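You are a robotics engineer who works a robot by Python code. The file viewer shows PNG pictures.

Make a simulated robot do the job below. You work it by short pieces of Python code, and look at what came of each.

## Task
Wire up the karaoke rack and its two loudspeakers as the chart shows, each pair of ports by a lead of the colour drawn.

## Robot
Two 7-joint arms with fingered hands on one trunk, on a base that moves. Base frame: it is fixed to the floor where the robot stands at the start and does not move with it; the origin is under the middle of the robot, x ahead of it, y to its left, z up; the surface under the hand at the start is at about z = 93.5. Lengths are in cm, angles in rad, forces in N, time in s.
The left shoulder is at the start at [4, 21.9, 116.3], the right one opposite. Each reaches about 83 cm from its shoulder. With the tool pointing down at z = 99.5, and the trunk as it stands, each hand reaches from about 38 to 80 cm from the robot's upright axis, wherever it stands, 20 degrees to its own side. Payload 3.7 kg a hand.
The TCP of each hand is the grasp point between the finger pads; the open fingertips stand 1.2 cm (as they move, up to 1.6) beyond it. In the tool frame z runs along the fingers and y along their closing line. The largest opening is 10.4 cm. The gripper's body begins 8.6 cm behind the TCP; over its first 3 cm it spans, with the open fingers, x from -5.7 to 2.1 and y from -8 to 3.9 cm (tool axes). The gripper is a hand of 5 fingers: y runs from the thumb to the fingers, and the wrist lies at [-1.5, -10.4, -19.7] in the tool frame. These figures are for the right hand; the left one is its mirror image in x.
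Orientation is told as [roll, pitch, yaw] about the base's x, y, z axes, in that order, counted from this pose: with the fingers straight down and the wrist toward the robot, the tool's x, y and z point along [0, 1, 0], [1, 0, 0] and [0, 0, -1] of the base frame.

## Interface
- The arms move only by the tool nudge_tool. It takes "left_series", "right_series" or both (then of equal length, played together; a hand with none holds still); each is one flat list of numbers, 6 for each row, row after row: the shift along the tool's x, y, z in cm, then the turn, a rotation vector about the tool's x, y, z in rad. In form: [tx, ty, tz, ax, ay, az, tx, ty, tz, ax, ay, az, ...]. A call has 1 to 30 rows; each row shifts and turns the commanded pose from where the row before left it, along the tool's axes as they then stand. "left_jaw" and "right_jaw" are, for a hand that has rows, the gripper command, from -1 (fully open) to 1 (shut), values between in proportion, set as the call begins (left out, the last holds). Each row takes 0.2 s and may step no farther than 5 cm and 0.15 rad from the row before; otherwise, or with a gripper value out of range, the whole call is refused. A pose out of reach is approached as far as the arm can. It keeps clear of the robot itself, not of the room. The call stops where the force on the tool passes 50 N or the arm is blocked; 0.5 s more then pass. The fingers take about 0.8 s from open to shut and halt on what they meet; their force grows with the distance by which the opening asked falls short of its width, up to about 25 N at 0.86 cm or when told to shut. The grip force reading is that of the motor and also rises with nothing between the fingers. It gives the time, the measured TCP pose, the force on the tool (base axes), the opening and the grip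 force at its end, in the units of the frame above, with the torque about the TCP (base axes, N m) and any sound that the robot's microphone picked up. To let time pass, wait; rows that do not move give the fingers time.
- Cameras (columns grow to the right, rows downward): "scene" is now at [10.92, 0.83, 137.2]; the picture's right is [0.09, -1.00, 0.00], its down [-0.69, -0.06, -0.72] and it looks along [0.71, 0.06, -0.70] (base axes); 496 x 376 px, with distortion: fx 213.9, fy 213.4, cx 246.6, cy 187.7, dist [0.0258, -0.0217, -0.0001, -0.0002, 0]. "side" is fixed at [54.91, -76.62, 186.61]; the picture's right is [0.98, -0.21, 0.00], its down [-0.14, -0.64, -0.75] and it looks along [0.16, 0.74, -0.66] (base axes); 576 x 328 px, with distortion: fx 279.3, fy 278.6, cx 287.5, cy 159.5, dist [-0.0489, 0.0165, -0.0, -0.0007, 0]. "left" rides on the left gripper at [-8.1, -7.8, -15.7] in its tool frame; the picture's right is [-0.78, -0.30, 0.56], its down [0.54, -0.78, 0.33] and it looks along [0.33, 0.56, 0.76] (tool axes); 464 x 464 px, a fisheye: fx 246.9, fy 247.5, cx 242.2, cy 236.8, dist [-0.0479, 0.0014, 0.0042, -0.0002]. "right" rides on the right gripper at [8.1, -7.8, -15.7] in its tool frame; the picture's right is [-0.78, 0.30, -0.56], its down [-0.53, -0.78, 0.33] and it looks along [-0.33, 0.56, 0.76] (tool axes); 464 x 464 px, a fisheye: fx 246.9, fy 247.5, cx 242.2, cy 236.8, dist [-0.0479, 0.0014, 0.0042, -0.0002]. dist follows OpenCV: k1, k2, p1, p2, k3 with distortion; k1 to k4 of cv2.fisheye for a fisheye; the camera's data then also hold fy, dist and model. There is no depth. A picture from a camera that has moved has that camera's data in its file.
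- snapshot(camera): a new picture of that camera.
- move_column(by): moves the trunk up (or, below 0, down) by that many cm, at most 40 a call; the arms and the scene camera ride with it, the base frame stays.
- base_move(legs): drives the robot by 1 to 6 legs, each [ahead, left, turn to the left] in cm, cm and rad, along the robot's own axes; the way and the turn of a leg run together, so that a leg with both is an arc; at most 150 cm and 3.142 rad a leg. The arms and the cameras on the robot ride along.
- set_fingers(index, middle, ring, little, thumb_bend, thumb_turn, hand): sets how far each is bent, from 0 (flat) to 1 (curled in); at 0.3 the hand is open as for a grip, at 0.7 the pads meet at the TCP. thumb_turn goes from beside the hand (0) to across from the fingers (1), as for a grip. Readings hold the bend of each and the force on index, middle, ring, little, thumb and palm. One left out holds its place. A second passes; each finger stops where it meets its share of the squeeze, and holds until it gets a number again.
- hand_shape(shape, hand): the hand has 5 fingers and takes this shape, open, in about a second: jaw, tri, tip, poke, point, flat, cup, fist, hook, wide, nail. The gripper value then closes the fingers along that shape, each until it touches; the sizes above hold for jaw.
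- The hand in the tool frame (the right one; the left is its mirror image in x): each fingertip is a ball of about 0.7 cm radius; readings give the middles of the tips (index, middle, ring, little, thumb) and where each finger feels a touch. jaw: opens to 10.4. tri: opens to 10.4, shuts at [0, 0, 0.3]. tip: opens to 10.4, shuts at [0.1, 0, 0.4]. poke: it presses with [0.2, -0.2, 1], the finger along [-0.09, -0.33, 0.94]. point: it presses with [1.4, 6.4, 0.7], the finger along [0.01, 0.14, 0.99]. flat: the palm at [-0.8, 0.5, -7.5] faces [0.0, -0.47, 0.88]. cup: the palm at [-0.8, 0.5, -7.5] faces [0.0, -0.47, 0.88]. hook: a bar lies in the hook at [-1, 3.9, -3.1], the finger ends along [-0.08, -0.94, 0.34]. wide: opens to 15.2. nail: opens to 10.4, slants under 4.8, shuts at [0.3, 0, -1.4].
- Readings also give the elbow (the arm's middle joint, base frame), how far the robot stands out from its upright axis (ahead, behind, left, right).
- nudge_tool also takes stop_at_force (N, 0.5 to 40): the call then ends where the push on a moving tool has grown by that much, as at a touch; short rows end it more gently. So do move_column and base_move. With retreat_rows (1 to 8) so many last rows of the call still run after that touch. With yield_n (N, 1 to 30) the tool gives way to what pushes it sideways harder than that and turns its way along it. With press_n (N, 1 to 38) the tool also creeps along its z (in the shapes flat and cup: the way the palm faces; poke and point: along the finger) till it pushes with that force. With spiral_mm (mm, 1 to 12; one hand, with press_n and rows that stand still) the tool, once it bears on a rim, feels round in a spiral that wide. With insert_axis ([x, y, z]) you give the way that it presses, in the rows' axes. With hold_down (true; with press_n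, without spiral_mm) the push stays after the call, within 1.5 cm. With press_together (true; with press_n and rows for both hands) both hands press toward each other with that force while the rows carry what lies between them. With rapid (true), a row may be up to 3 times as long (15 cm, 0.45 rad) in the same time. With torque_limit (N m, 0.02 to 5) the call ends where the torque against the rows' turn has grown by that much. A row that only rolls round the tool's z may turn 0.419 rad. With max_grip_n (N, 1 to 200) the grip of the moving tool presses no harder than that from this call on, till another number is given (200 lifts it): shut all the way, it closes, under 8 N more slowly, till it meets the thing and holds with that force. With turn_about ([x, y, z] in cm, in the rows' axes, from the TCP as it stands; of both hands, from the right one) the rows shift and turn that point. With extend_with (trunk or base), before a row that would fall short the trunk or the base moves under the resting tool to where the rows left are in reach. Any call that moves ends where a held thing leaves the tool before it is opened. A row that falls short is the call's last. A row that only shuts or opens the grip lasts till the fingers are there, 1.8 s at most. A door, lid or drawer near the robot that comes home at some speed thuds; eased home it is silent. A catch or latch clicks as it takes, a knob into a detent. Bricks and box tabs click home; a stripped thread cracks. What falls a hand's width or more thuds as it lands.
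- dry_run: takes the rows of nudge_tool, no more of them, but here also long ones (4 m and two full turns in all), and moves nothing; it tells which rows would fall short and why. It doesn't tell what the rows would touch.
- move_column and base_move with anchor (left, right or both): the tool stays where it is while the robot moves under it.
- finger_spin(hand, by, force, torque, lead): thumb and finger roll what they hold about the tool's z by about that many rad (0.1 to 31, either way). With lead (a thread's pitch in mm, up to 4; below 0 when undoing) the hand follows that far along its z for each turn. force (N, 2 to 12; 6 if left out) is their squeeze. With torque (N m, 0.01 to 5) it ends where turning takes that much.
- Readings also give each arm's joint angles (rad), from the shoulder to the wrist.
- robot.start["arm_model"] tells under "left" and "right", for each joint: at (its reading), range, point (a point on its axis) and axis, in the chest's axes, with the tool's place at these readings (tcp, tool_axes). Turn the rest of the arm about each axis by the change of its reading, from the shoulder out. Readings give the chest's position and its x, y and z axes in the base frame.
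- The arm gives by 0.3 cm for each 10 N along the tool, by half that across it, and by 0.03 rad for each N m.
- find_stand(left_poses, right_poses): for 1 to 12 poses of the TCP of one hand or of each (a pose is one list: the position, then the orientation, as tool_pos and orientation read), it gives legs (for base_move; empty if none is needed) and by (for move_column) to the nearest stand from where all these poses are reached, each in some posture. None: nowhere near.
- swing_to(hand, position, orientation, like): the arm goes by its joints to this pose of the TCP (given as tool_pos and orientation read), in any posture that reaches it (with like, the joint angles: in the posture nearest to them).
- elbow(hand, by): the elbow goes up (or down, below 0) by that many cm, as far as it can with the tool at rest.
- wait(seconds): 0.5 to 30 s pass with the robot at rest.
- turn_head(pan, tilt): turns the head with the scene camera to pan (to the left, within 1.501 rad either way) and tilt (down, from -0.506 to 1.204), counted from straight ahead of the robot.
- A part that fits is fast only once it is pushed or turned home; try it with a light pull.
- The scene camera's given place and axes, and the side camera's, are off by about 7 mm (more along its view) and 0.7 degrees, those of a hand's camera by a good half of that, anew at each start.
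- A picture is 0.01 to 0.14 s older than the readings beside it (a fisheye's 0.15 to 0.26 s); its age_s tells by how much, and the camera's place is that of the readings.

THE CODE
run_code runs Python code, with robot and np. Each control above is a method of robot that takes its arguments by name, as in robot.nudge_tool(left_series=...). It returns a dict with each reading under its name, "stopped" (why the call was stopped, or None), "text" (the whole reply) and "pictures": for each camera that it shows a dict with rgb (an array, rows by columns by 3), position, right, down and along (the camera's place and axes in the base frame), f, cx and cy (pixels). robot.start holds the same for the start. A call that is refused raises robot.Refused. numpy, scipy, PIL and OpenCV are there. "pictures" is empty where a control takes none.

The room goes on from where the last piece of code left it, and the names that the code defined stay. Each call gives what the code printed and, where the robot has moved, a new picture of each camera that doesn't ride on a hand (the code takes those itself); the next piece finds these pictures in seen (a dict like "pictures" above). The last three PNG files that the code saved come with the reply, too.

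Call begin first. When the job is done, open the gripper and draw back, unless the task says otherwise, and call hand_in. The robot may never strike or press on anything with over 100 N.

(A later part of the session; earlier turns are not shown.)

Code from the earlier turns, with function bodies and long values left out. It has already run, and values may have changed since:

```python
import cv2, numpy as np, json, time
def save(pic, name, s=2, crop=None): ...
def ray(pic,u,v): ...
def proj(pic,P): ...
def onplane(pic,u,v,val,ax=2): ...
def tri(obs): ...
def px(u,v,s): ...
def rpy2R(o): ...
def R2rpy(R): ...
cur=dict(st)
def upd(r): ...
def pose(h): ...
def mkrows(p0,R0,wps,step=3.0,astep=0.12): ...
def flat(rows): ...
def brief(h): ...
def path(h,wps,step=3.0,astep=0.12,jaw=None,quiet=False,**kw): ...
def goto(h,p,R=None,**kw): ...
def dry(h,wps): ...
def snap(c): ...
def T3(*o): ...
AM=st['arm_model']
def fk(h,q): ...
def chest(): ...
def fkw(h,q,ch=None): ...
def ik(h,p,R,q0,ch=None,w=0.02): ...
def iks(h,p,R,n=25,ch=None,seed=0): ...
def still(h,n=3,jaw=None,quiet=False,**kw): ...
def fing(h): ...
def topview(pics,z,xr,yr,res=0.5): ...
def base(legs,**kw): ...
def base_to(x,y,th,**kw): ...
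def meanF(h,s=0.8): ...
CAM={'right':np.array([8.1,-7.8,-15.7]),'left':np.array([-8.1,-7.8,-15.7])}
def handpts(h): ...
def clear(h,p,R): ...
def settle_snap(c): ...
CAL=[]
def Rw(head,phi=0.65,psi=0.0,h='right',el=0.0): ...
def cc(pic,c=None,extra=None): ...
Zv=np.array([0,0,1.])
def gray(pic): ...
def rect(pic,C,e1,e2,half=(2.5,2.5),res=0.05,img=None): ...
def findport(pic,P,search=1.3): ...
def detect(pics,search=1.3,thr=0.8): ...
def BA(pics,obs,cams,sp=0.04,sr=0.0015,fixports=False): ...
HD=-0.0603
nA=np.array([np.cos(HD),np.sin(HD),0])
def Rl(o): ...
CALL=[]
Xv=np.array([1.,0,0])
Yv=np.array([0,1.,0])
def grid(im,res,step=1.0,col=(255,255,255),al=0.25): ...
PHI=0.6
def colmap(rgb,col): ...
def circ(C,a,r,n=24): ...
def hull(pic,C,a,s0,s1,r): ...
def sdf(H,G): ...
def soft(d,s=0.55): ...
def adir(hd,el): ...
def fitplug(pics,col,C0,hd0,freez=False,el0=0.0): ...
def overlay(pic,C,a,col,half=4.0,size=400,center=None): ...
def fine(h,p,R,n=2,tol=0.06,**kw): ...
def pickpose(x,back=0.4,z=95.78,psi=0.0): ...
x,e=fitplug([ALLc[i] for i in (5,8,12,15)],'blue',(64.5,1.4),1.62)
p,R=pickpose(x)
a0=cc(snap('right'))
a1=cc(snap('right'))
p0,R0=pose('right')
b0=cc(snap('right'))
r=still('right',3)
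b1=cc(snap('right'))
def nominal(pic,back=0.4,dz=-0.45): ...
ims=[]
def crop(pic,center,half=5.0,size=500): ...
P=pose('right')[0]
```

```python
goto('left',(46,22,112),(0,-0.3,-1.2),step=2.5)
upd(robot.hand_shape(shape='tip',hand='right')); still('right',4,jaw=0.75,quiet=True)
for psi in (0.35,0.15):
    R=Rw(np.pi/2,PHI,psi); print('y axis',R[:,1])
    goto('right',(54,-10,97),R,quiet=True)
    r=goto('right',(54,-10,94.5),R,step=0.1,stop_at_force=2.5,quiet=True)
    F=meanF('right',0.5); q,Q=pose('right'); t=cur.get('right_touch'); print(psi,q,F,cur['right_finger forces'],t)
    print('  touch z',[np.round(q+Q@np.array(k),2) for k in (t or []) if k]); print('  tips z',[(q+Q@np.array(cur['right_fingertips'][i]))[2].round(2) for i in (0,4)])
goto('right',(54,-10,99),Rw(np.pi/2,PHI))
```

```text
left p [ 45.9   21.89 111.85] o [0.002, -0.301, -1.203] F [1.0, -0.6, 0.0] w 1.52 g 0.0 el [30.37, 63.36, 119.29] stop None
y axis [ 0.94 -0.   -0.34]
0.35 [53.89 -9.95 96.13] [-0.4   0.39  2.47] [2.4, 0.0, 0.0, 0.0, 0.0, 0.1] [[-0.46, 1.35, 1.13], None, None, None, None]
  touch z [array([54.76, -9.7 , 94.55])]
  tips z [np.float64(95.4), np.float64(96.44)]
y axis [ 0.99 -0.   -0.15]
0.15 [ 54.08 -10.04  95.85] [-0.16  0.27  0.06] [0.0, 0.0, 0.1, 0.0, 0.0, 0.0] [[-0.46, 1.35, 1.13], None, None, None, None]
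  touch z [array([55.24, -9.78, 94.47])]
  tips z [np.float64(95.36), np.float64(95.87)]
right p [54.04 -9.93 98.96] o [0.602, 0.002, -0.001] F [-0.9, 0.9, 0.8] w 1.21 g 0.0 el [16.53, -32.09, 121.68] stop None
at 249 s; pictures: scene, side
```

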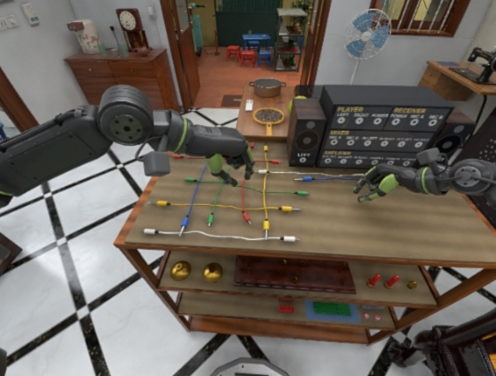

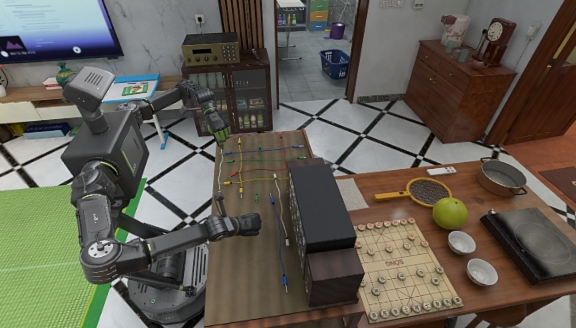

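```python
def lookpose(x,back=2.5,side=2.5,up=5.0):
    p,R=pickpose(x); a=adir(x[3],0); return p-a*back-R[:,1]*side+Zv*up,R
def look(col,x,show=True,**kw):
    p,R=lookpose(x,**kw); goto('right',p,R,jaw=0.55,quiet=True)
    a=cc(settle_snap('right')); x2,e=fitplug([a],col,x[:2],x[3]); print('plug',x2,round(e,3))
    if show: save(np.hstack([cv2.resize(a['rgb'],(700,700),interpolation=cv2.INTER_CUBIC),overlay(a,x2[:3],adir(x2[3],0),col,size=700)]),'look.png',1)
    return x2
def gripstate(tag=''):
    t=np.array(cur['right_fingertips']); print(tag,'w',cur['right_gripper_width'],'g',cur['right_finger_force'],'ff',[cur['right_finger forces'][i] for i in (0,1,2,3,4)],'idx',t[0],'th',t[4],'touch',[k for k in (cur.get('right_touch') or []) if k],'z',pose('right')[0][2],'F',cur.get('right_mean force'))
_upd=upd
def upd(r):
    cur.pop('right_touch',None); cur.pop('left_touch',None)
    return _upd(r)
x=look('blue',np.array([64.2,1.0,95.25,1.65,0]))
p,R=pickpose(x)
goto('right',p+[0,0,2],R,quiet=True); goto('right',p+[0,0,1.0],R,quiet=True,step=0.5); fine('right',p+[0,0,1.0],R)
r=goto('right',p+[0,0,0.02],R,step=0.15,stop_at_force=3)
still('right',7,jaw=1,max_grip_n=2,quiet=True); gripstate('2N')
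a0=cc(snap('right'))
still('right',6,jaw=1,max_grip_n=2,quiet=True,press_n=3,insert_axis=(R.T@-Zv).tolist()); gripstate('pressed')
still('right',4,jaw=1,max_grip_n=5,quiet=True,press_n=3,insert_axis=(R.T@-Zv).tolist()); gripstate('5N')
a1=cc(snap('right'))
p0,_=pose('right'); goto('right',p0+[0,0,1.5],R,step=0.3); still('right',3,quiet=True); gripstate('lifted')
a2=cc(snap('right'))
save(np.hstack([overlay(q,*nominal(q),'blue',size=600) for q in (a0,a1,a2)]),'r.png',1)
```

```text
plug [64.36  1.52 95.25  1.64  0.  ] 0.075
right p [64.4   1.17 95.72] o [0.591, 0.002, 0.064] F [0.3, -0.1, 0.4] w 2.0 g 0.1 el [28.82, -23.22, 120.35] stop None
2N w 1.08 g 2.1 ff [1.9, 0.0, 0.1, 0.0, 1.9] idx [0.08 1.14 0.45] th [-0.02 -1.42  0.29] touch [[0.01, 0.53, 0.49], [-0.11, -0.75, 0.51]] z 95.9 F [0.09, -0.14, 0.03]
pressed w 1.11 g 1.4 ff [3.0, 0.0, 0.0, 0.1, 3.0] idx [0.08 1.14 0.45] th [-0.02 -1.42  0.29] touch [[0.07, 0.58, 0.45], [-0.07, -0.8, 0.47]] z 95.67 F [0.04, -0.1, 1.92]
5N w 0.95 g 3.9 ff [4.9, 0.0, 0.0, 0.1, 5.7] idx [0.06 0.96 0.43] th [ 0.02 -1.31  0.28] touch [[-0.03, 0.65, 0.52], [-0.05, -0.79, 0.39]] z 95.69 F [-0.38, -0.91, 3.54]
right p [64.24  1.1  96.95] o [0.6, -0.006, 0.076] F [-0.3, 0.5, 0.0] w 0.96 g 4.5 el [28.75, -23.6, 120.4] stop None
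lifted w 0.96 g 5.0 ff [4.1, 0.0, 0.0, 0.0, 4.1] idx [0.13 1.05 0.36] th [ 0.02 -1.31  0.28] touch [[-0.02, 0.68, 0.5], [-0.08, -0.64, 0.38]] z 96.94 F [-0.38, -0.07, 0.14]
at 264 s; pictures: scene, side, look.png, r.png
```

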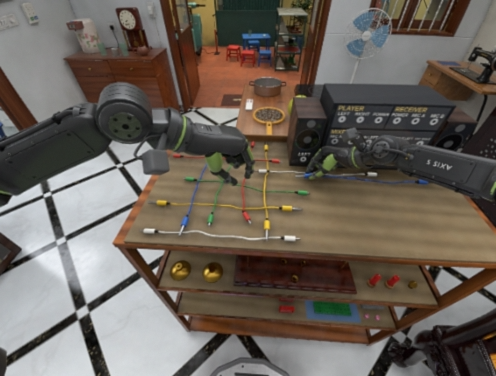

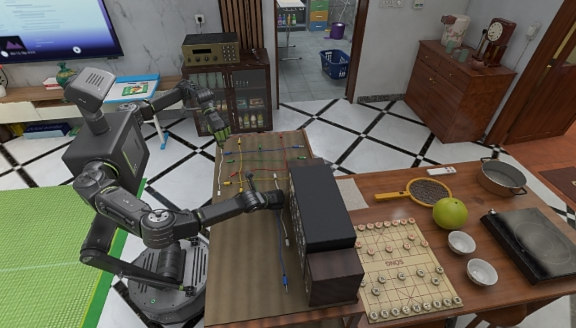

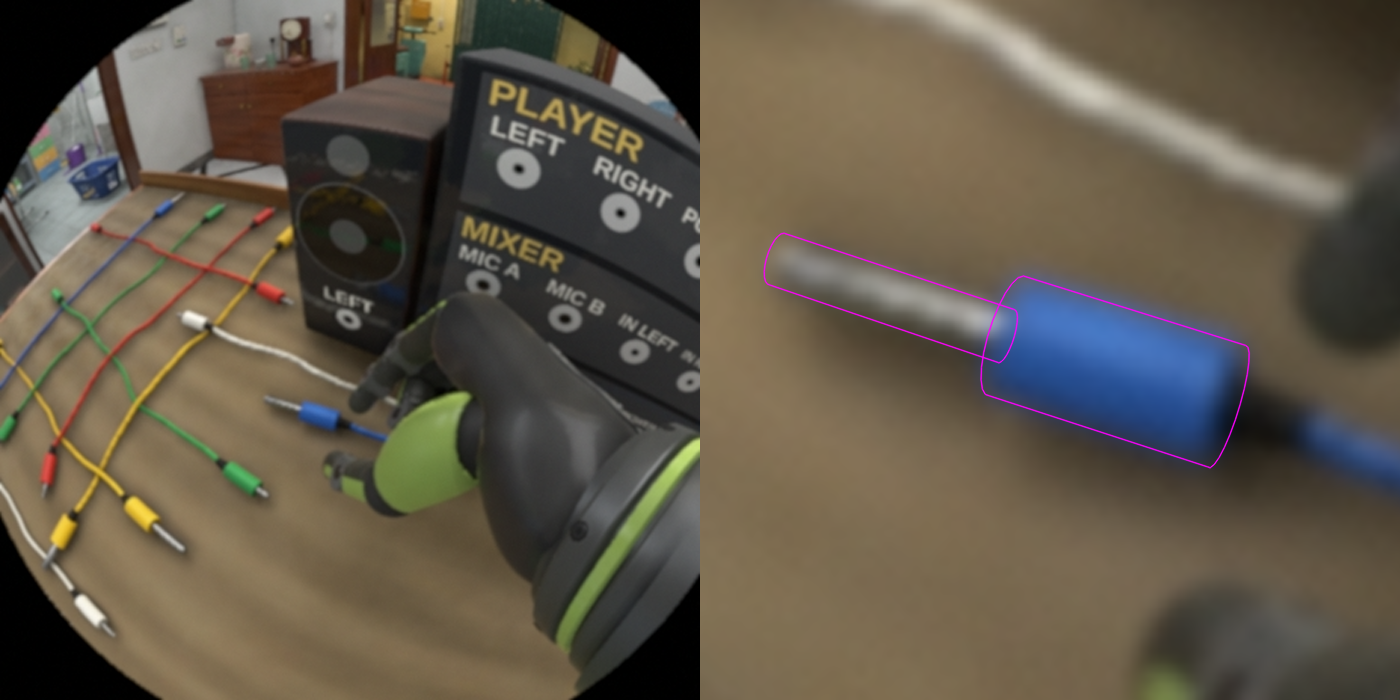

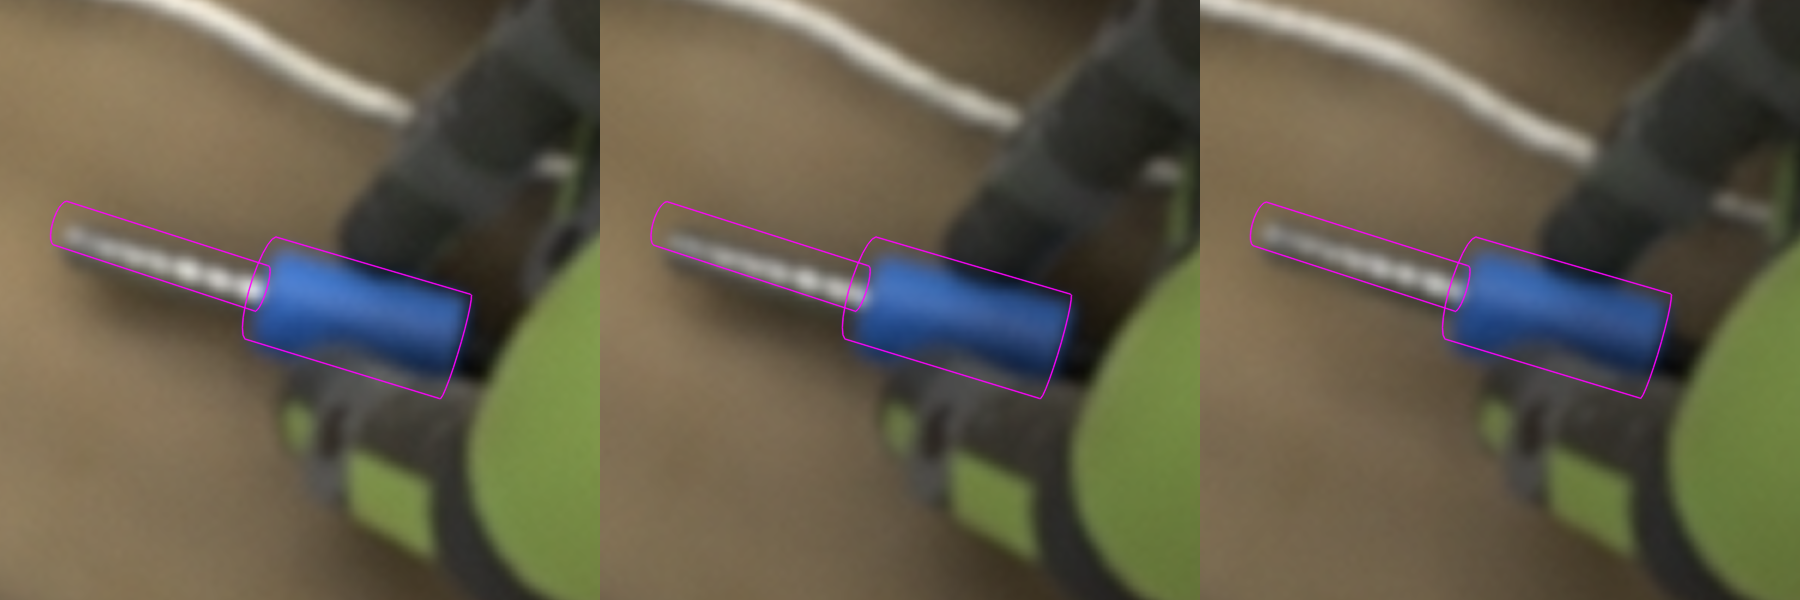

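```python
p0,R=pose('right')
path('right',[(p0+[-3,0,2],R),((56,-6,103),R)],step=1.0); still('right',3,quiet=True); gripstate('moved')
a3=cc(snap('right'))
goto('right',(56,-10,103),Rw(HD,PHI),step=1.0,astep=0.08); still('right',3,quiet=True); gripstate('turned')
a4=cc(snap('right'))
upd(robot.wait(seconds=6)); gripstate('6s later')
a5=cc(snap('right'))
save(np.hstack([overlay(q,*nominal(q),'blue',size=600) for q in (a3,a4,a5)]),'r.png',1)
```

```text
right p [ 55.98  -6.11 103.15] o [0.6, -0.006, 0.076] F [0.7, 0.2, 0.1] w 0.87 g 4.8 el [19.57, -30.47, 123.09] stop None
moved w 0.87 g 5.0 ff [4.5, 0.0, 0.1, 0.0, 4.5] idx [0.13 1.05 0.36] th [ 0.   -1.18  0.31] touch [[0.05, 0.59, 0.47], [-0.1, -0.7, 0.5]] z 103.12 F [0.2, 0.21, -0.22]
right p [ 55.92  -9.74 103.02] o [0.598, 0.007, -1.633] F [0.5, -0.2, -1.0] w 0.84 g 4.9 el [28.93, -22.3, 126.54] stop None
turned w 0.84 g 4.8 ff [4.7, 0.0, 0.0, 0.0, 4.6] idx [0.13 1.05 0.36] th [ 0.   -1.18  0.31] touch [[0.08, 0.52, 0.52], [0.04, -0.63, 0.5]] z 103.01 F [-0.34, 0.06, -0.36]
6s later w 0.84 g 5.1 ff [4.6, 0.0, 0.0, 0.0, 4.6] idx [0.13 1.05 0.36] th [ 0.   -1.18  0.31] touch [[0.06, 0.48, 0.61], [-0.01, -0.58, 0.53]] z 103.01 F [-0.03, -0.11, -0.16]
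at 279 s; pictures: scene, side, r.png
```

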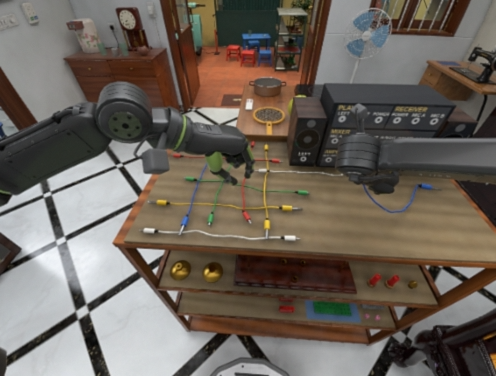

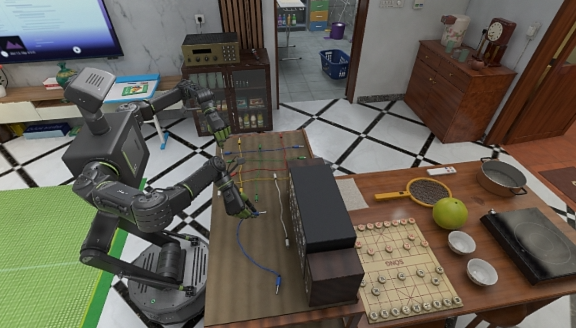

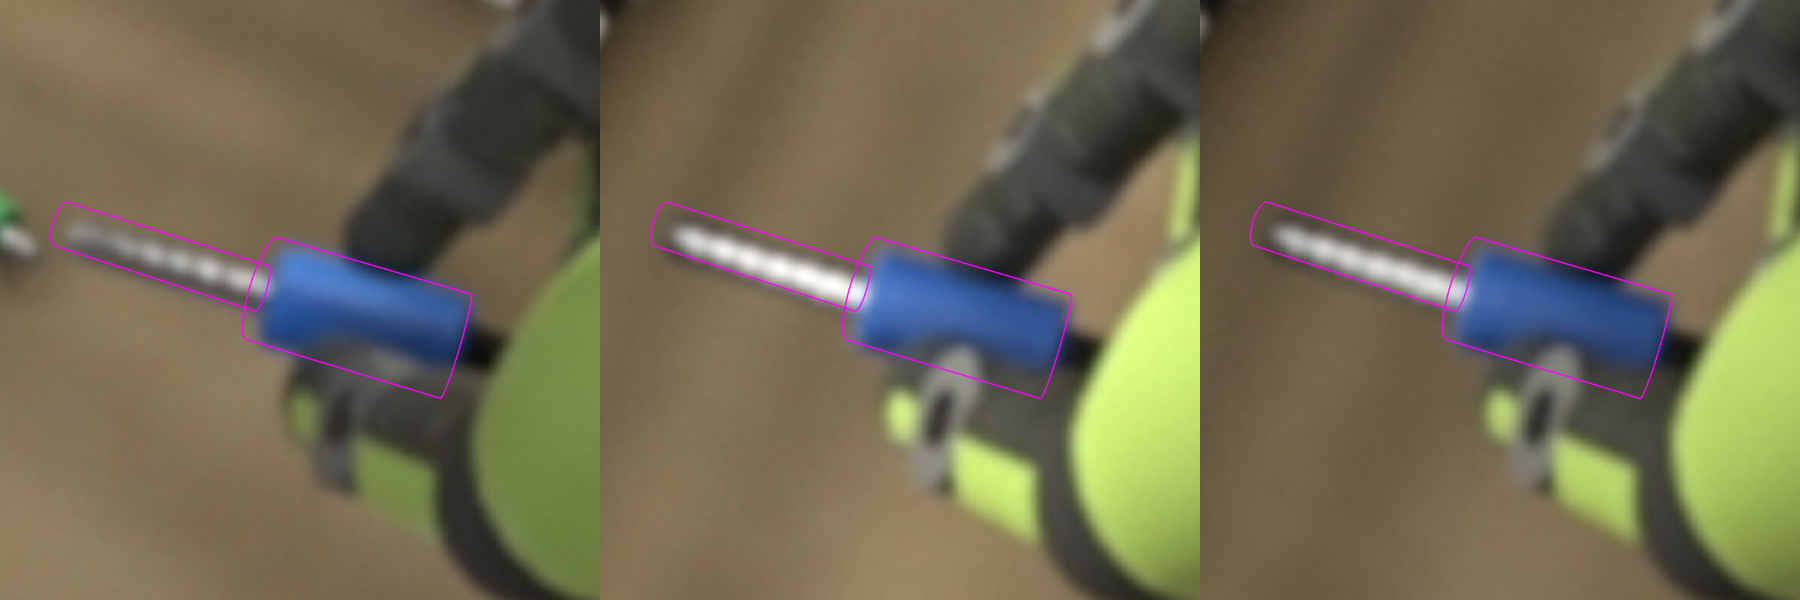

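```python
def campic(h,p,R):
    ref=CAL[0] if h=='right' else CALL[0]
    M=ref['tR'].T@np.array([ref['right'],ref['down'],ref['along']]).T
    q={k:ref[k] for k in('f','fy','cx','cy','dist','model')}; q['position']=p+R@CAM[h]; q['right'],q['down'],q['along']=(R@M).T; return q
def armsph(h,q,p,R):
    pts=fkw(h,q)[2]; S=[(pts[3]+(pts[5]-pts[3])*t,5.5) for t in np.linspace(0,1,7)]+[(pts[1]+(pts[3]-pts[1])*t,6.5) for t in (0.5,0.75)]
    sx=1 if h=='right' else -1
    for c,r in (([-1.5,-10.4,-19.7],5),([-1.5,-6,-14],4.5),([-1.5,-2,-9],5),([-1.5,0,-4.5],4.5),([0,0,-0.5],2.5),([8.1,-7.8,-16.5],3)):
        S.append((p+R@(np.array(c)*[sx,1,1]),r))
    return np.array([s[0] for s in S]),np.array([s[1] for s in S])
def armgap(A,B): return (np.linalg.norm(A[0][:,None]-B[0][None],axis=-1)-A[1][:,None]-B[1][None]).min()
def findview(T,pr,Rr,n=6000,seed=0,dmin=13,dmax=24,top=6):
    rg=np.random.default_rng(seed); qr,_=ik('right',pr,Rr,np.array(cur['right_joint angles'])); SR=armsph('right',qr,pr,Rr); c=[]
    for i in range(n):
        d=rg.uniform(dmin,dmax); az=HD+np.pi/2+rg.uniform(-0.3,0.45); el=rg.uniform(-0.25,0.35)
        cp=T+d*adir(az,el); o=np.array([rg.uniform(-0.7,0.7),rg.uniform(-1.2,0.3),rg.uniform(-2.2,-0.2)]); R=rpy2R(o); p=cp-R@CAM['left']
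        uv=proj(campic('left',p,R),T)
        if np.hypot(*(uv-[242,237]))>185 or not(uv[0]>295 or uv[1]<165) or uv[0]>420 or uv[1]<50: continue
        cl=clear('left',p,R)
        if cl[0]<5 or cl[1]<4: continue
        c.append((d+6*abs(el)+4*abs(az-HD-np.pi/2),p,o,uv))
    c.sort(key=lambda k:k[0]); out=[]; lo,hi=np.array(AM['left']['range']).T
    for s,p,o,uv in c[:120]:
        q,e=ik('left',p,rpy2R(o),np.array(cur['left_joint angles']))
        if e>0.05 or np.min(np.minimum(q-lo,hi-q))<0.15: continue
        SL=armsph('left',q,p,rpy2R(o)); g=armgap(SR,SL); low=min(z-r for (x_,y_,z),r in zip(SL[0][:9],SL[1][:9]))
        if g<4 or low<99: continue
        out.append((round(s,1),p,o,uv,round(g,1),q))
        if len(out)>=top: break
    return out
PS=np.array([58,-8,110.]); RS=Rw(HD,PHI)
for v in findview(PS+nA*2,PS,RS): print(v)
print(cur['left_joint angles'])
```

```text
(25.8, array([ 55.71,   1.76, 100.92]), array([-0.5 , -0.15, -1.28]), array([178.87, 127.79]), np.float64(5.1), array([ 1.39, -0.17, -1.09,  0.47,  1.9 , -1.28, -0.63]))
[1.508, 0.859, -1.215, 2.049, 1.63, -0.916, 0.051]
at 279 s; pictures: none, as the robot has not moved
```

```python
goto('left',(44,32,116),(0,-0.3,-1.0),step=2.5)
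Rh=Rw(HD+0.4,PHI)
path('right',[((54,-18,118),Rh),((53,-18,127),Rh)],step=1.2); still('right',3,quiet=True); gripstate('up')
a3=cc(snap('right')); l=cc(snap('left'))
save(np.hstack([overlay(a3,*nominal(a3),'blue',size=800),cv2.resize(l['rgb'],(800,800),interpolation=cv2.INTER_CUBIC)]),'r.png',1)
```

```text
left p [ 43.73  31.92 116.1 ] o [-0.001, -0.299, -1.002] F [0.5, -0.6, -0.2] w 1.52 g 0.1 el [22.62, 69.69, 120.37] stop None
right p [ 53.15 -18.02 127.28] o [0.6, -0.002, -1.228] F [-0.1, -0.1, -0.3] w 0.96 g 5.0 el [16.47, -29.42, 131.63] stop None
up w 0.66 g 5.0 ff [3.6, 0.0, 0.0, 0.0, 3.9] idx [0.13 1.05 0.36] th [ 0.01 -1.18  0.3 ] touch [[0.0, 0.66, 0.58], [-0.09, -0.7, 0.51]] z 127.26 F [-0.14, 0.0, -0.14]
at 288 s; pictures: scene, side, r.png
```

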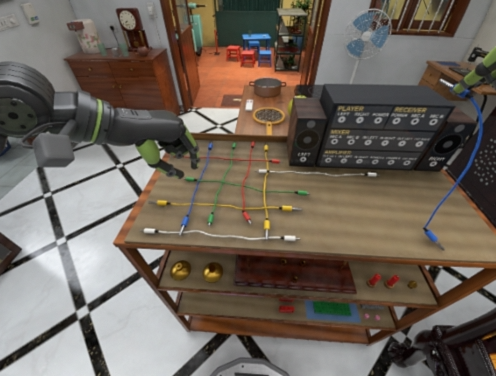

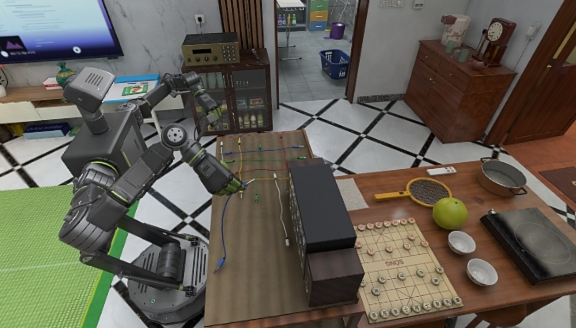

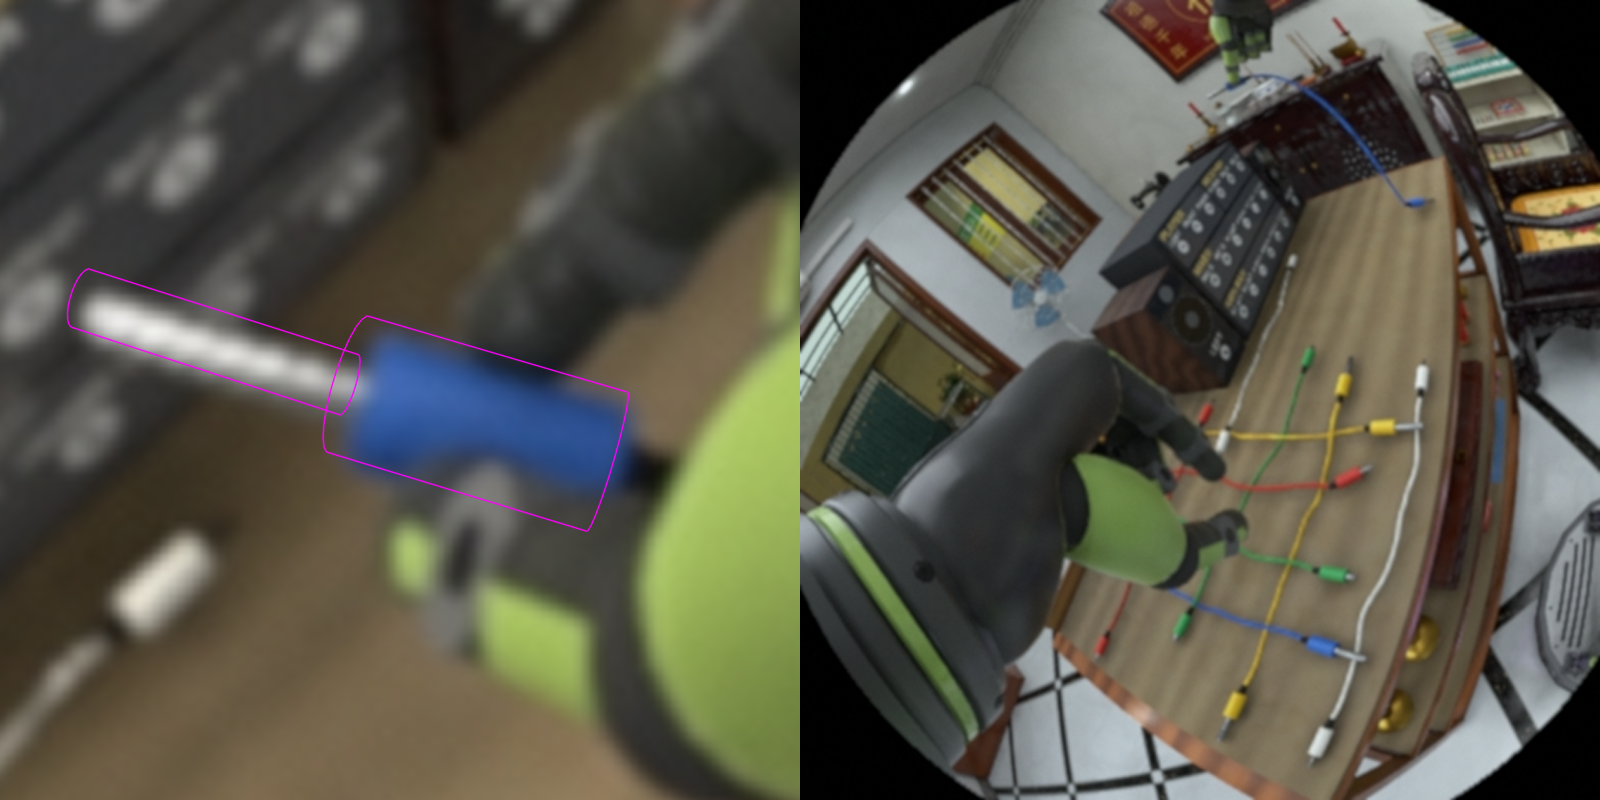

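```python
path('right',[((58,-16,134),Rh),((60,-5,134),Rh)],step=1.2); upd(robot.wait(seconds=1.5)); gripstate('hang')
s1=snap('scene')
path('right',[((60,-6,130),Rh),((60,-12,125),Rh),((59,-20,117),Rw(HD,PHI)),((59,-28,106),Rw(HD,PHI))],step=1.2); still('right',3,quiet=True); gripstate('laid')
a3=cc(snap('right')); l=cc(snap('left'))
save(np.hstack([overlay(a3,*nominal(a3),'blue',size=700),cv2.resize(l['rgb'],(700,700),interpolation=cv2.INTER_CUBIC),cv2.resize(s1['rgb'][:,120:496],(700,700),interpolation=cv2.INTER_CUBIC)]),'r.png',0.9)
```

```text
right p [ 57.08 -16.46 132.72] o [0.601, -0.003, -1.229] F [-0.5, -0.2, -0.7] w 0.0 g 4.0 el [20.18, -25.65, 135.73] stop stopped in row 8 (right hand): the held thing left the tool; the commanded pose is now the measured one
hang w 0.0 g 4.8 ff [0.0, 0.0, 0.1, 0.0, 0.0] idx [0.23 0.37 0.38] th [ 0.   -0.64  0.27] touch [] z 132.68 F [-0.21, -0.19, 0.11]
right p [ 58.87 -28.19 106.12] o [0.597, 0.004, -1.625] F [-0.5, 0.5, 0.1] w 0.0 g 4.9 el [20.71, -29.45, 125.84] stop None
laid w 0.0 g 4.9 ff [0.0, 0.1, 0.0, 0.1, 0.1] idx [0.23 0.37 0.38] th [ 0.   -0.64  0.27] touch [] z 106.13 F [0.02, 0.16, -0.13]
at 301 s; pictures: scene, side, r.png
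```

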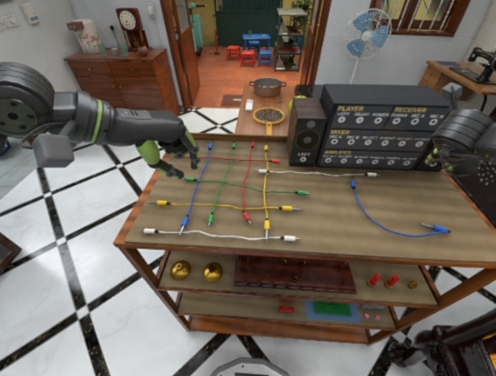

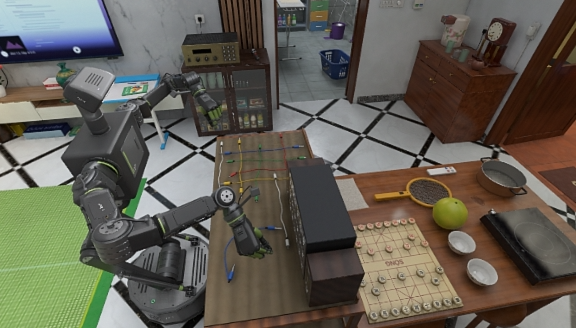

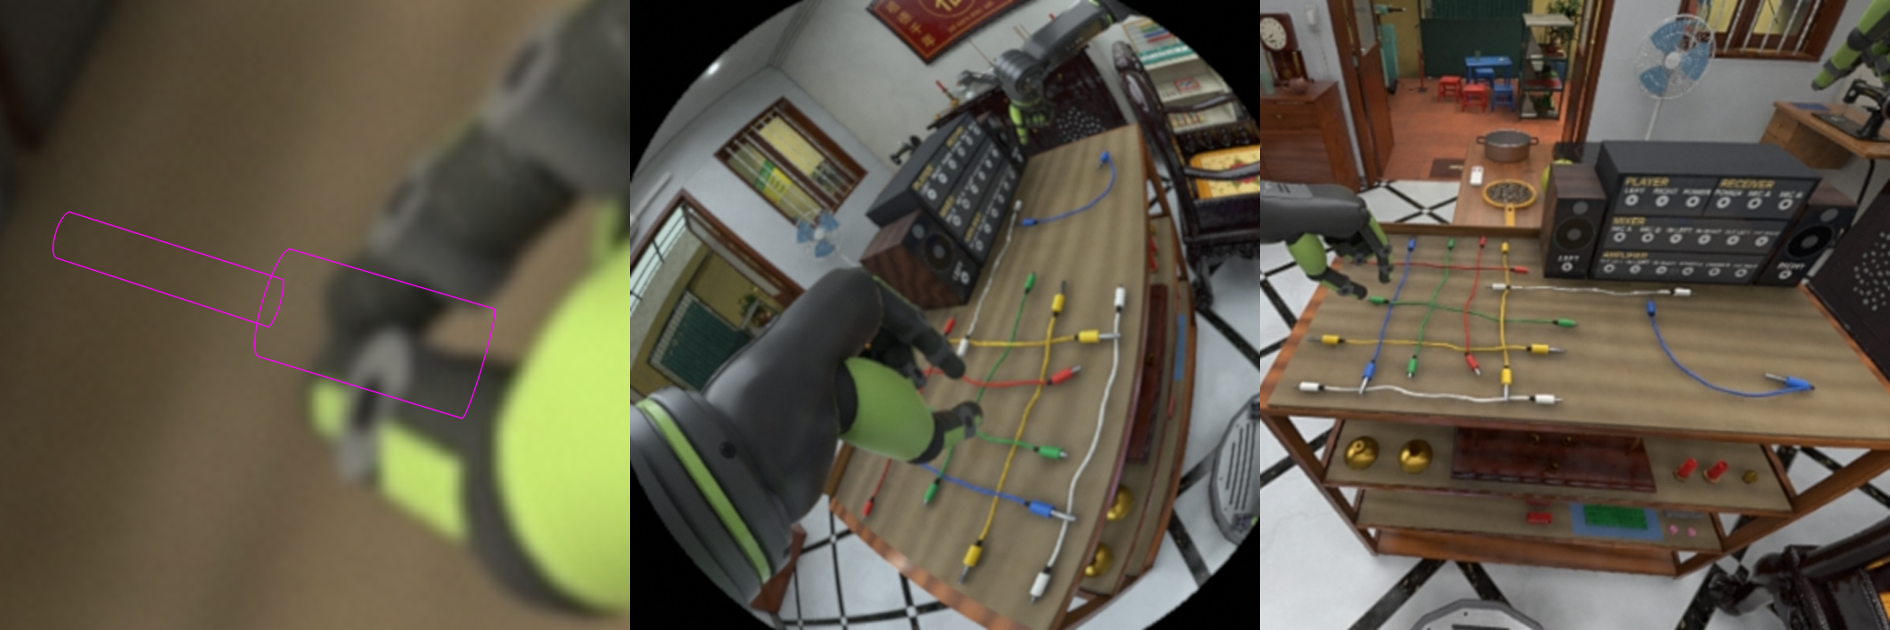

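```python
class Stop(Exception): pass
def must(r):
    if r['stopped']: raise Stop(r['stopped'])
    return r
goto('right',(50,-18,112),Rw(0.9,0.3)); a=cc(settle_snap('right')); save(a,'r.png',2)
upd(robot.hand_shape(shape='nail',hand='right')); still('right',4,jaw=0.72,quiet=True)
goto('right',(52,-4,100),Rw(np.pi/2,0.3))
for ph in (0.0,0.25,0.4,0.55):
    R=Rw(np.pi/2,ph)
    goto('right',(52,-4,97),R,quiet=True)
    r=goto('right',(52,-4,93),R,step=0.15,stop_at_force=2.5,quiet=True)
    F=meanF('right',0.5); q,Q=pose('right'); t=cur.get('right_touch'); print(ph,q,F,cur['right_finger forces'],t)
    print('  touch z',[np.round(q+Q@np.array(k),2) for k in (t or []) if k]); print('  tips z',[(q+Q@np.array(cur['right_fingertips'][i]))[2].round(2) for i in (0,4)],cur['right_fingertips'])
goto('right',(52,-4,100),Rw(np.pi/2,0.3))
```

```text
right p [ 50.09 -17.98 112.  ] o [0.3, -0.008, -0.672] F [-0.1, 0.3, -0.1] w 0.0 g 4.7 el [12.75, -32.64, 125.66] stop None
right p [ 51.88  -3.89 100.02] o [0.296, 0.01, 0.006] F [-0.4, 0.0, 1.2] w 1.45 g 0.0 el [19.85, -29.76, 124.85] stop None
0.0 [52.13 -4.24 93.75] [0.3  0.39 0.16] [0.3, 0.0, 0.0, 0.0, 0.0, 0.0] [[0.73, 0.93, -0.65], None, None, None, None]
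  touch z [array([53.06, -3.51, 94.4 ])]
  tips z [np.float64(95.14), np.float64(95.27)] [[0.25, 1.5, -1.39], [-0.83, -0.4, -4.68], [-2.51, -0.7, -5.53], [-3.57, -0.79, -6.17], [0.35, -1.5, -1.52]]
0.25 [52.03 -3.76 93.71] [-0.18  0.22  0.85] [0.0, 0.0, 0.0, 0.1, 0.5, 0.1] [None, None, None, None, [-0.17, -1.22, -0.68]]
  touch z [array([50.81, -4.1 , 94.32])]
  tips z [np.float64(95.12), np.float64(95.27)] [[0.25, 1.5, -1.39], [-0.83, -0.4, -4.68], [-2.51, -0.7, -5.53], [-3.57, -0.79, -6.17], [0.35, -1.5, -1.52]]
0.4 [52.07 -3.88 93.85] [0.3  0.39 0.76] [0.0, 0.1, 0.0, 0.0, 0.4, 0.0] [None, None, None, None, [-0.09, -1.78, -0.78]]
  touch z [array([50.29, -4.26, 94.54])]
  tips z [np.float64(95.26), np.float64(95.35)] [[0.3, 1.42, -1.41], [-0.83, -0.4, -4.68], [-2.51, -0.7, -5.53], [-3.57, -0.79, -6.17], [0.25, -1.56, -1.51]]
0.55 [51.94 -3.81 93.82] [-0.36 -0.2   1.26] [0.0, 0.0, 0.0, 0.0, 1.5, 0.1] [None, None, None, None, [-0.17, -1.77, -0.7]]
  touch z [array([50.17, -4.33, 94.32])]
  tips z [np.float64(95.27), np.float64(95.26)] [[0.38, 1.43, -1.46], [-0.83, -0.4, -4.68], [-2.51, -0.7, -5.53], [-3.57, -0.79, -6.17], [0.32, -1.51, -1.5]]
right p [ 51.94  -4.01 100.11] o [0.291, 0.003, 0.0] F [-1.0, -1.3, 1.0] w 1.49 g 0.0 el [19.64, -30.38, 124.16] stop None
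at 338 s; pictures: scene, side, r.png
```

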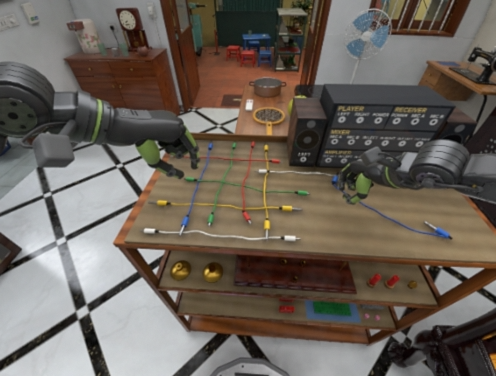

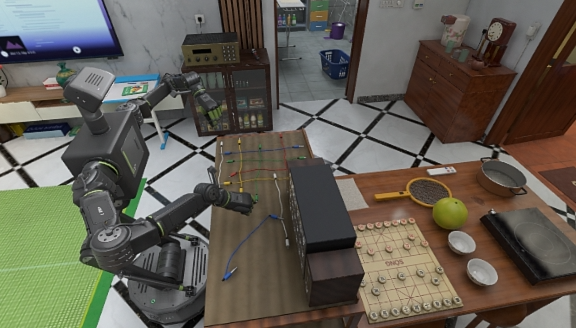

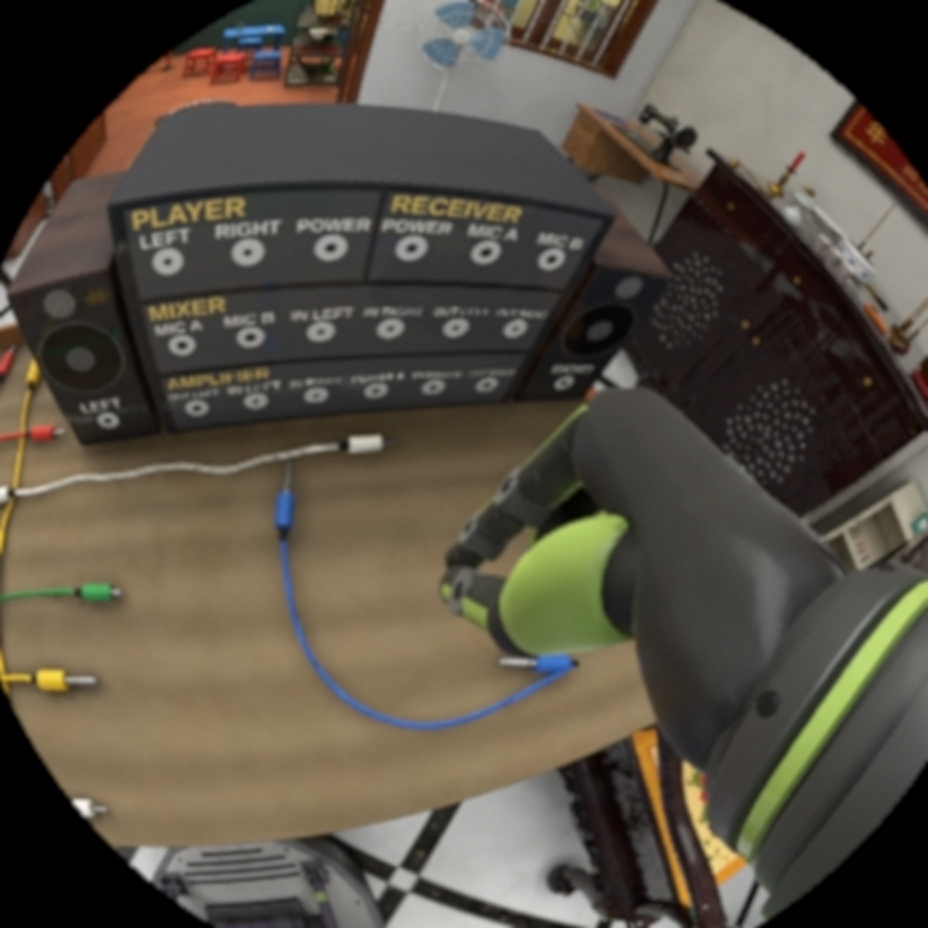

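```python
goto('right',(50,-20,112),Rw(0.9,0.3)); a=cc(settle_snap('right')); save(a,'r.png',2)
def top(pic,C=(55,-15),half=(28,18),res=0.05,z=95.0,step=5):
    im=rect(pic,np.array([C[0],C[1],z]),-Yv,-Xv,half,res).copy(); h,w=im.shape[:2]
    for X in np.arange(0,120,step):
        v=int(round((C[0]+half[1]-X)/res))
        if 0<=v<h: im[v,:]=(im[v,:]*0.7+76).astype(np.uint8); cv2.putText(im,'%g'%X,(2,v-2),0,0.5,(255,255,0),1)
    for Y in np.arange(-80,80,step):
        u=int(round((C[1]+half[0]-Y)/res))
        if 0<=u<w: im[:,u]=(im[:,u]*0.7+76).astype(np.uint8); cv2.putText(im,'%g'%Y,(u+2,14),0,0.5,(255,255,0),1)
    return im
save(top(a),'t.png',1)
```

```text
right p [ 50.11 -19.92 111.89] o [0.302, 0.001, -0.676] F [-0.2, -0.2, 0.4] w 1.49 g 0.0 el [12.1, -32.83, 124.63] stop None
at 341 s; pictures: scene, side, r.png, t.png
```

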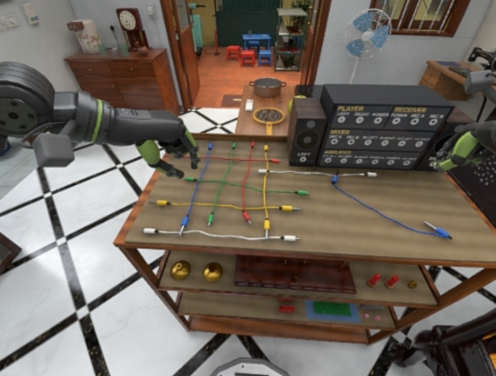

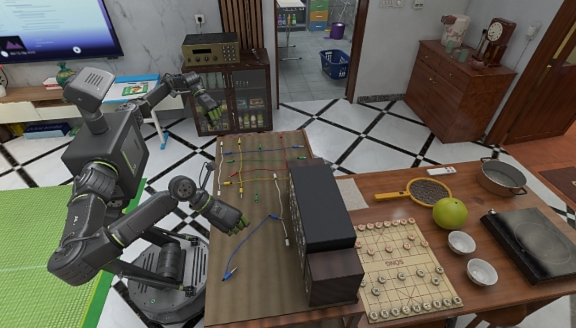

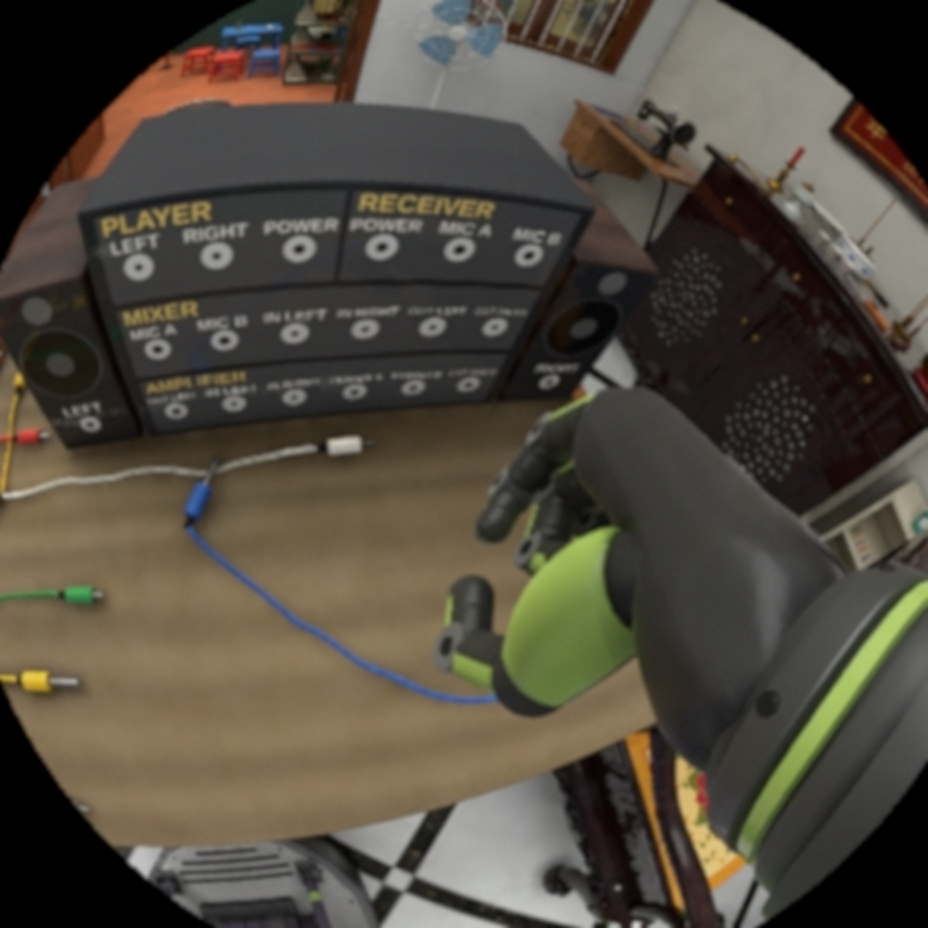

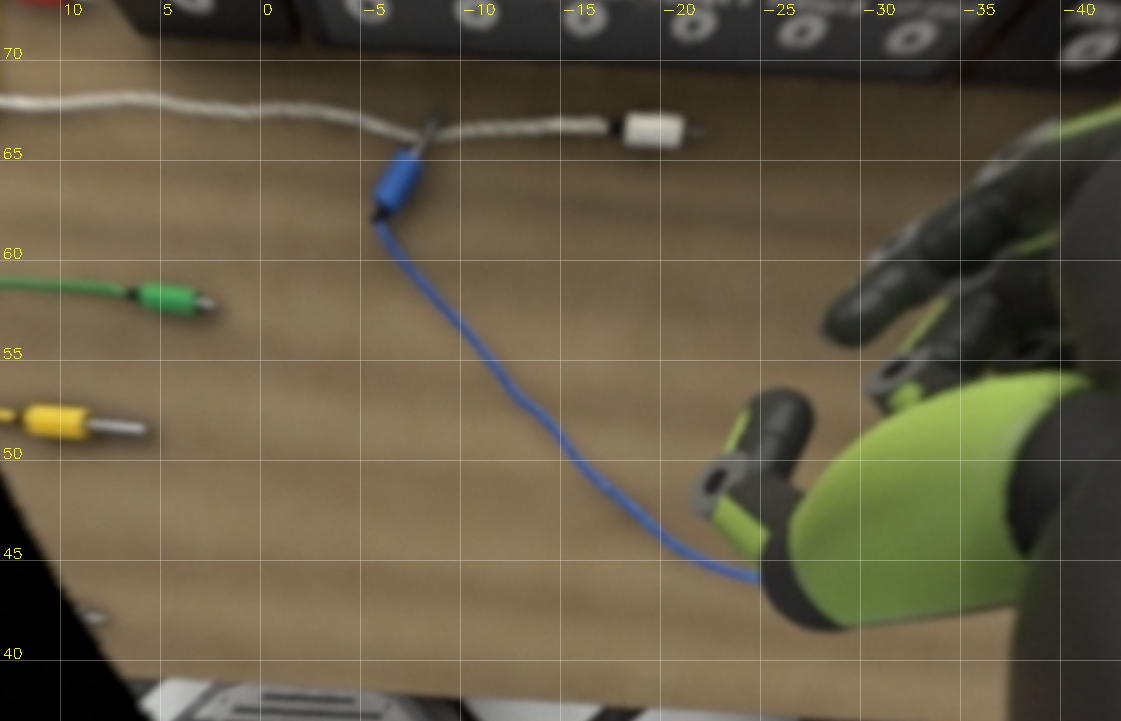

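```python
PHI=0.55
NP_=np.array([0.3,0,-1.43])
def pickpose(x,back=0.1,z=95.27,psi=0.0,phi=None):
    R=Rw(x[3],PHI if phi is None else phi,psi); a=adir(x[3],0); p=x[:3]-a*back; p[2]=z; return p-R@NP_,R
def nominal(pic,back=0.1,dz=-0.05):
    p,R=pic['tp'],pic['tR']; a=R@np.array([np.cos(PHI),0,np.sin(PHI)]); u=R@np.array([np.sin(PHI),0,-np.cos(PHI)])
    return p+R@NP_+a*back+u*dz,a
def lookpose(x,back=1.5,side=2.0,up=4.5):
    p,R=pickpose(x); a=adir(x[3],0); return p-a*back-R[:,1]*side+Zv*up,R
x,e=fitplug([a],'blue',(64,-6.9),-0.45); print(x,e)
p,R=pickpose(x); print(p,clear('right',p,R))
r=dry('right',[lookpose(x),(p,R)])
```

```text
[63.74 -6.94 95.25 -0.53 -0.  ] 0.09330705632885633
[64.08 -7.14 93.89] (2.3, -1.4)
every row is in reach
right fingertips at the last pose, as now bent (base frame): [[62.9, -8.2, 95.3], [61.5, -5.2, 97.5], [60.1, -4.1, 97.4], [59.0, -3.3, 97.4], [64.3, -5.6, 95.4]]
at 341 s; pictures: scene, side
```

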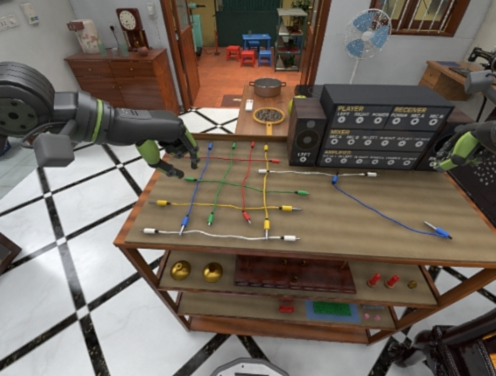

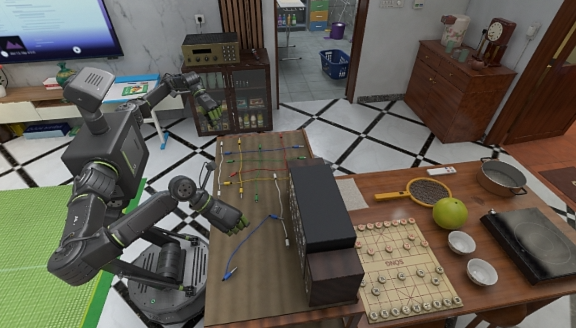

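```python
def grasp(col,x,grip=5,open_=2.6,phi=None,back=0.1,psi=0.0,lift=1.5):
    p,R=pickpose(x,back=back,phi=phi,psi=psi); ax=(R.T@-Zv).tolist()
    must(goto('right',p+[0,0,2.0],R,quiet=True,jaw=1-open_/5.2,step=1.5,stop_at_force=6))
    fine('right',p+[0,0,1.2],R,n=3)
    r=goto('right',p+[0,0,0.05],R,step=0.15,stop_at_force=3,quiet=True); print('down',pose('right')[0]-p,r['stopped'])
    still('right',3,quiet=True,press_n=2,insert_axis=ax); gripstate('press')
    still('right',7,jaw=1,max_grip_n=grip,quiet=True,press_n=2,insert_axis=ax); gripstate('shut')
    a1=cc(snap('right'))
    p0,_=pose('right'); goto('right',p0+[0,0,lift],R,step=0.4,quiet=True); still('right',2,quiet=True); gripstate('lifted')
    return a1,cc(snap('right'))
lp,lR=lookpose(x,back=2.5,side=1.5); print(clear('right',lp,lR))
must(goto('right',(56,-6,104),lR))
x=look('blue',x,back=2.5,side=1.5)
a1,a2=grasp('blue',x)
save(np.hstack([overlay(q,*nominal(q),'blue',size=600) for q in (a1,a2)]),'r.png',1)
```

```text
(3.9, 3.1)
right p [ 56.04  -5.91 104.18] o [0.54, 0.0, -2.099] F [-0.6, -0.3, 0.0] w 1.49 g 0.1 el [33.34, -12.35, 130.27] stop None
plug [63.69 -6.89 95.25 -0.54  0.  ] 0.079
down [0.16 0.   0.07] None
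press w 2.56 g 0.0 ff [0.0, 2.5, 0.0, 0.0, 0.0] idx [ 0.15  1.99 -1.34] th [ 0.29 -2.01 -1.48] touch [[-0.91, 0.21, -2.38]] z 93.94 F [-0.75, 0.15, 1.95]
shut w 0.84 g 5.1 ff [9.2, 0.1, 0.0, 0.0, 6.7] idx [ 0.28  1.04 -1.37] th [ 0.35 -1.37 -1.49] touch [[0.2, 0.8, -1.23], [0.26, -0.85, -1.52]] z 93.87 F [-0.18, 0.07, 1.56]
lifted w 0.83 g 5.0 ff [6.2, 0.0, 0.1, 0.1, 6.1] idx [ 0.33  0.97 -1.33] th [ 0.35 -1.37 -1.49] touch [[0.27, 0.66, -1.43], [0.29, -0.78, -1.4]] z 95.21 F [0.07, -0.01, -0.33]
at 357 s; pictures: scene, side, look.png, r.png
```

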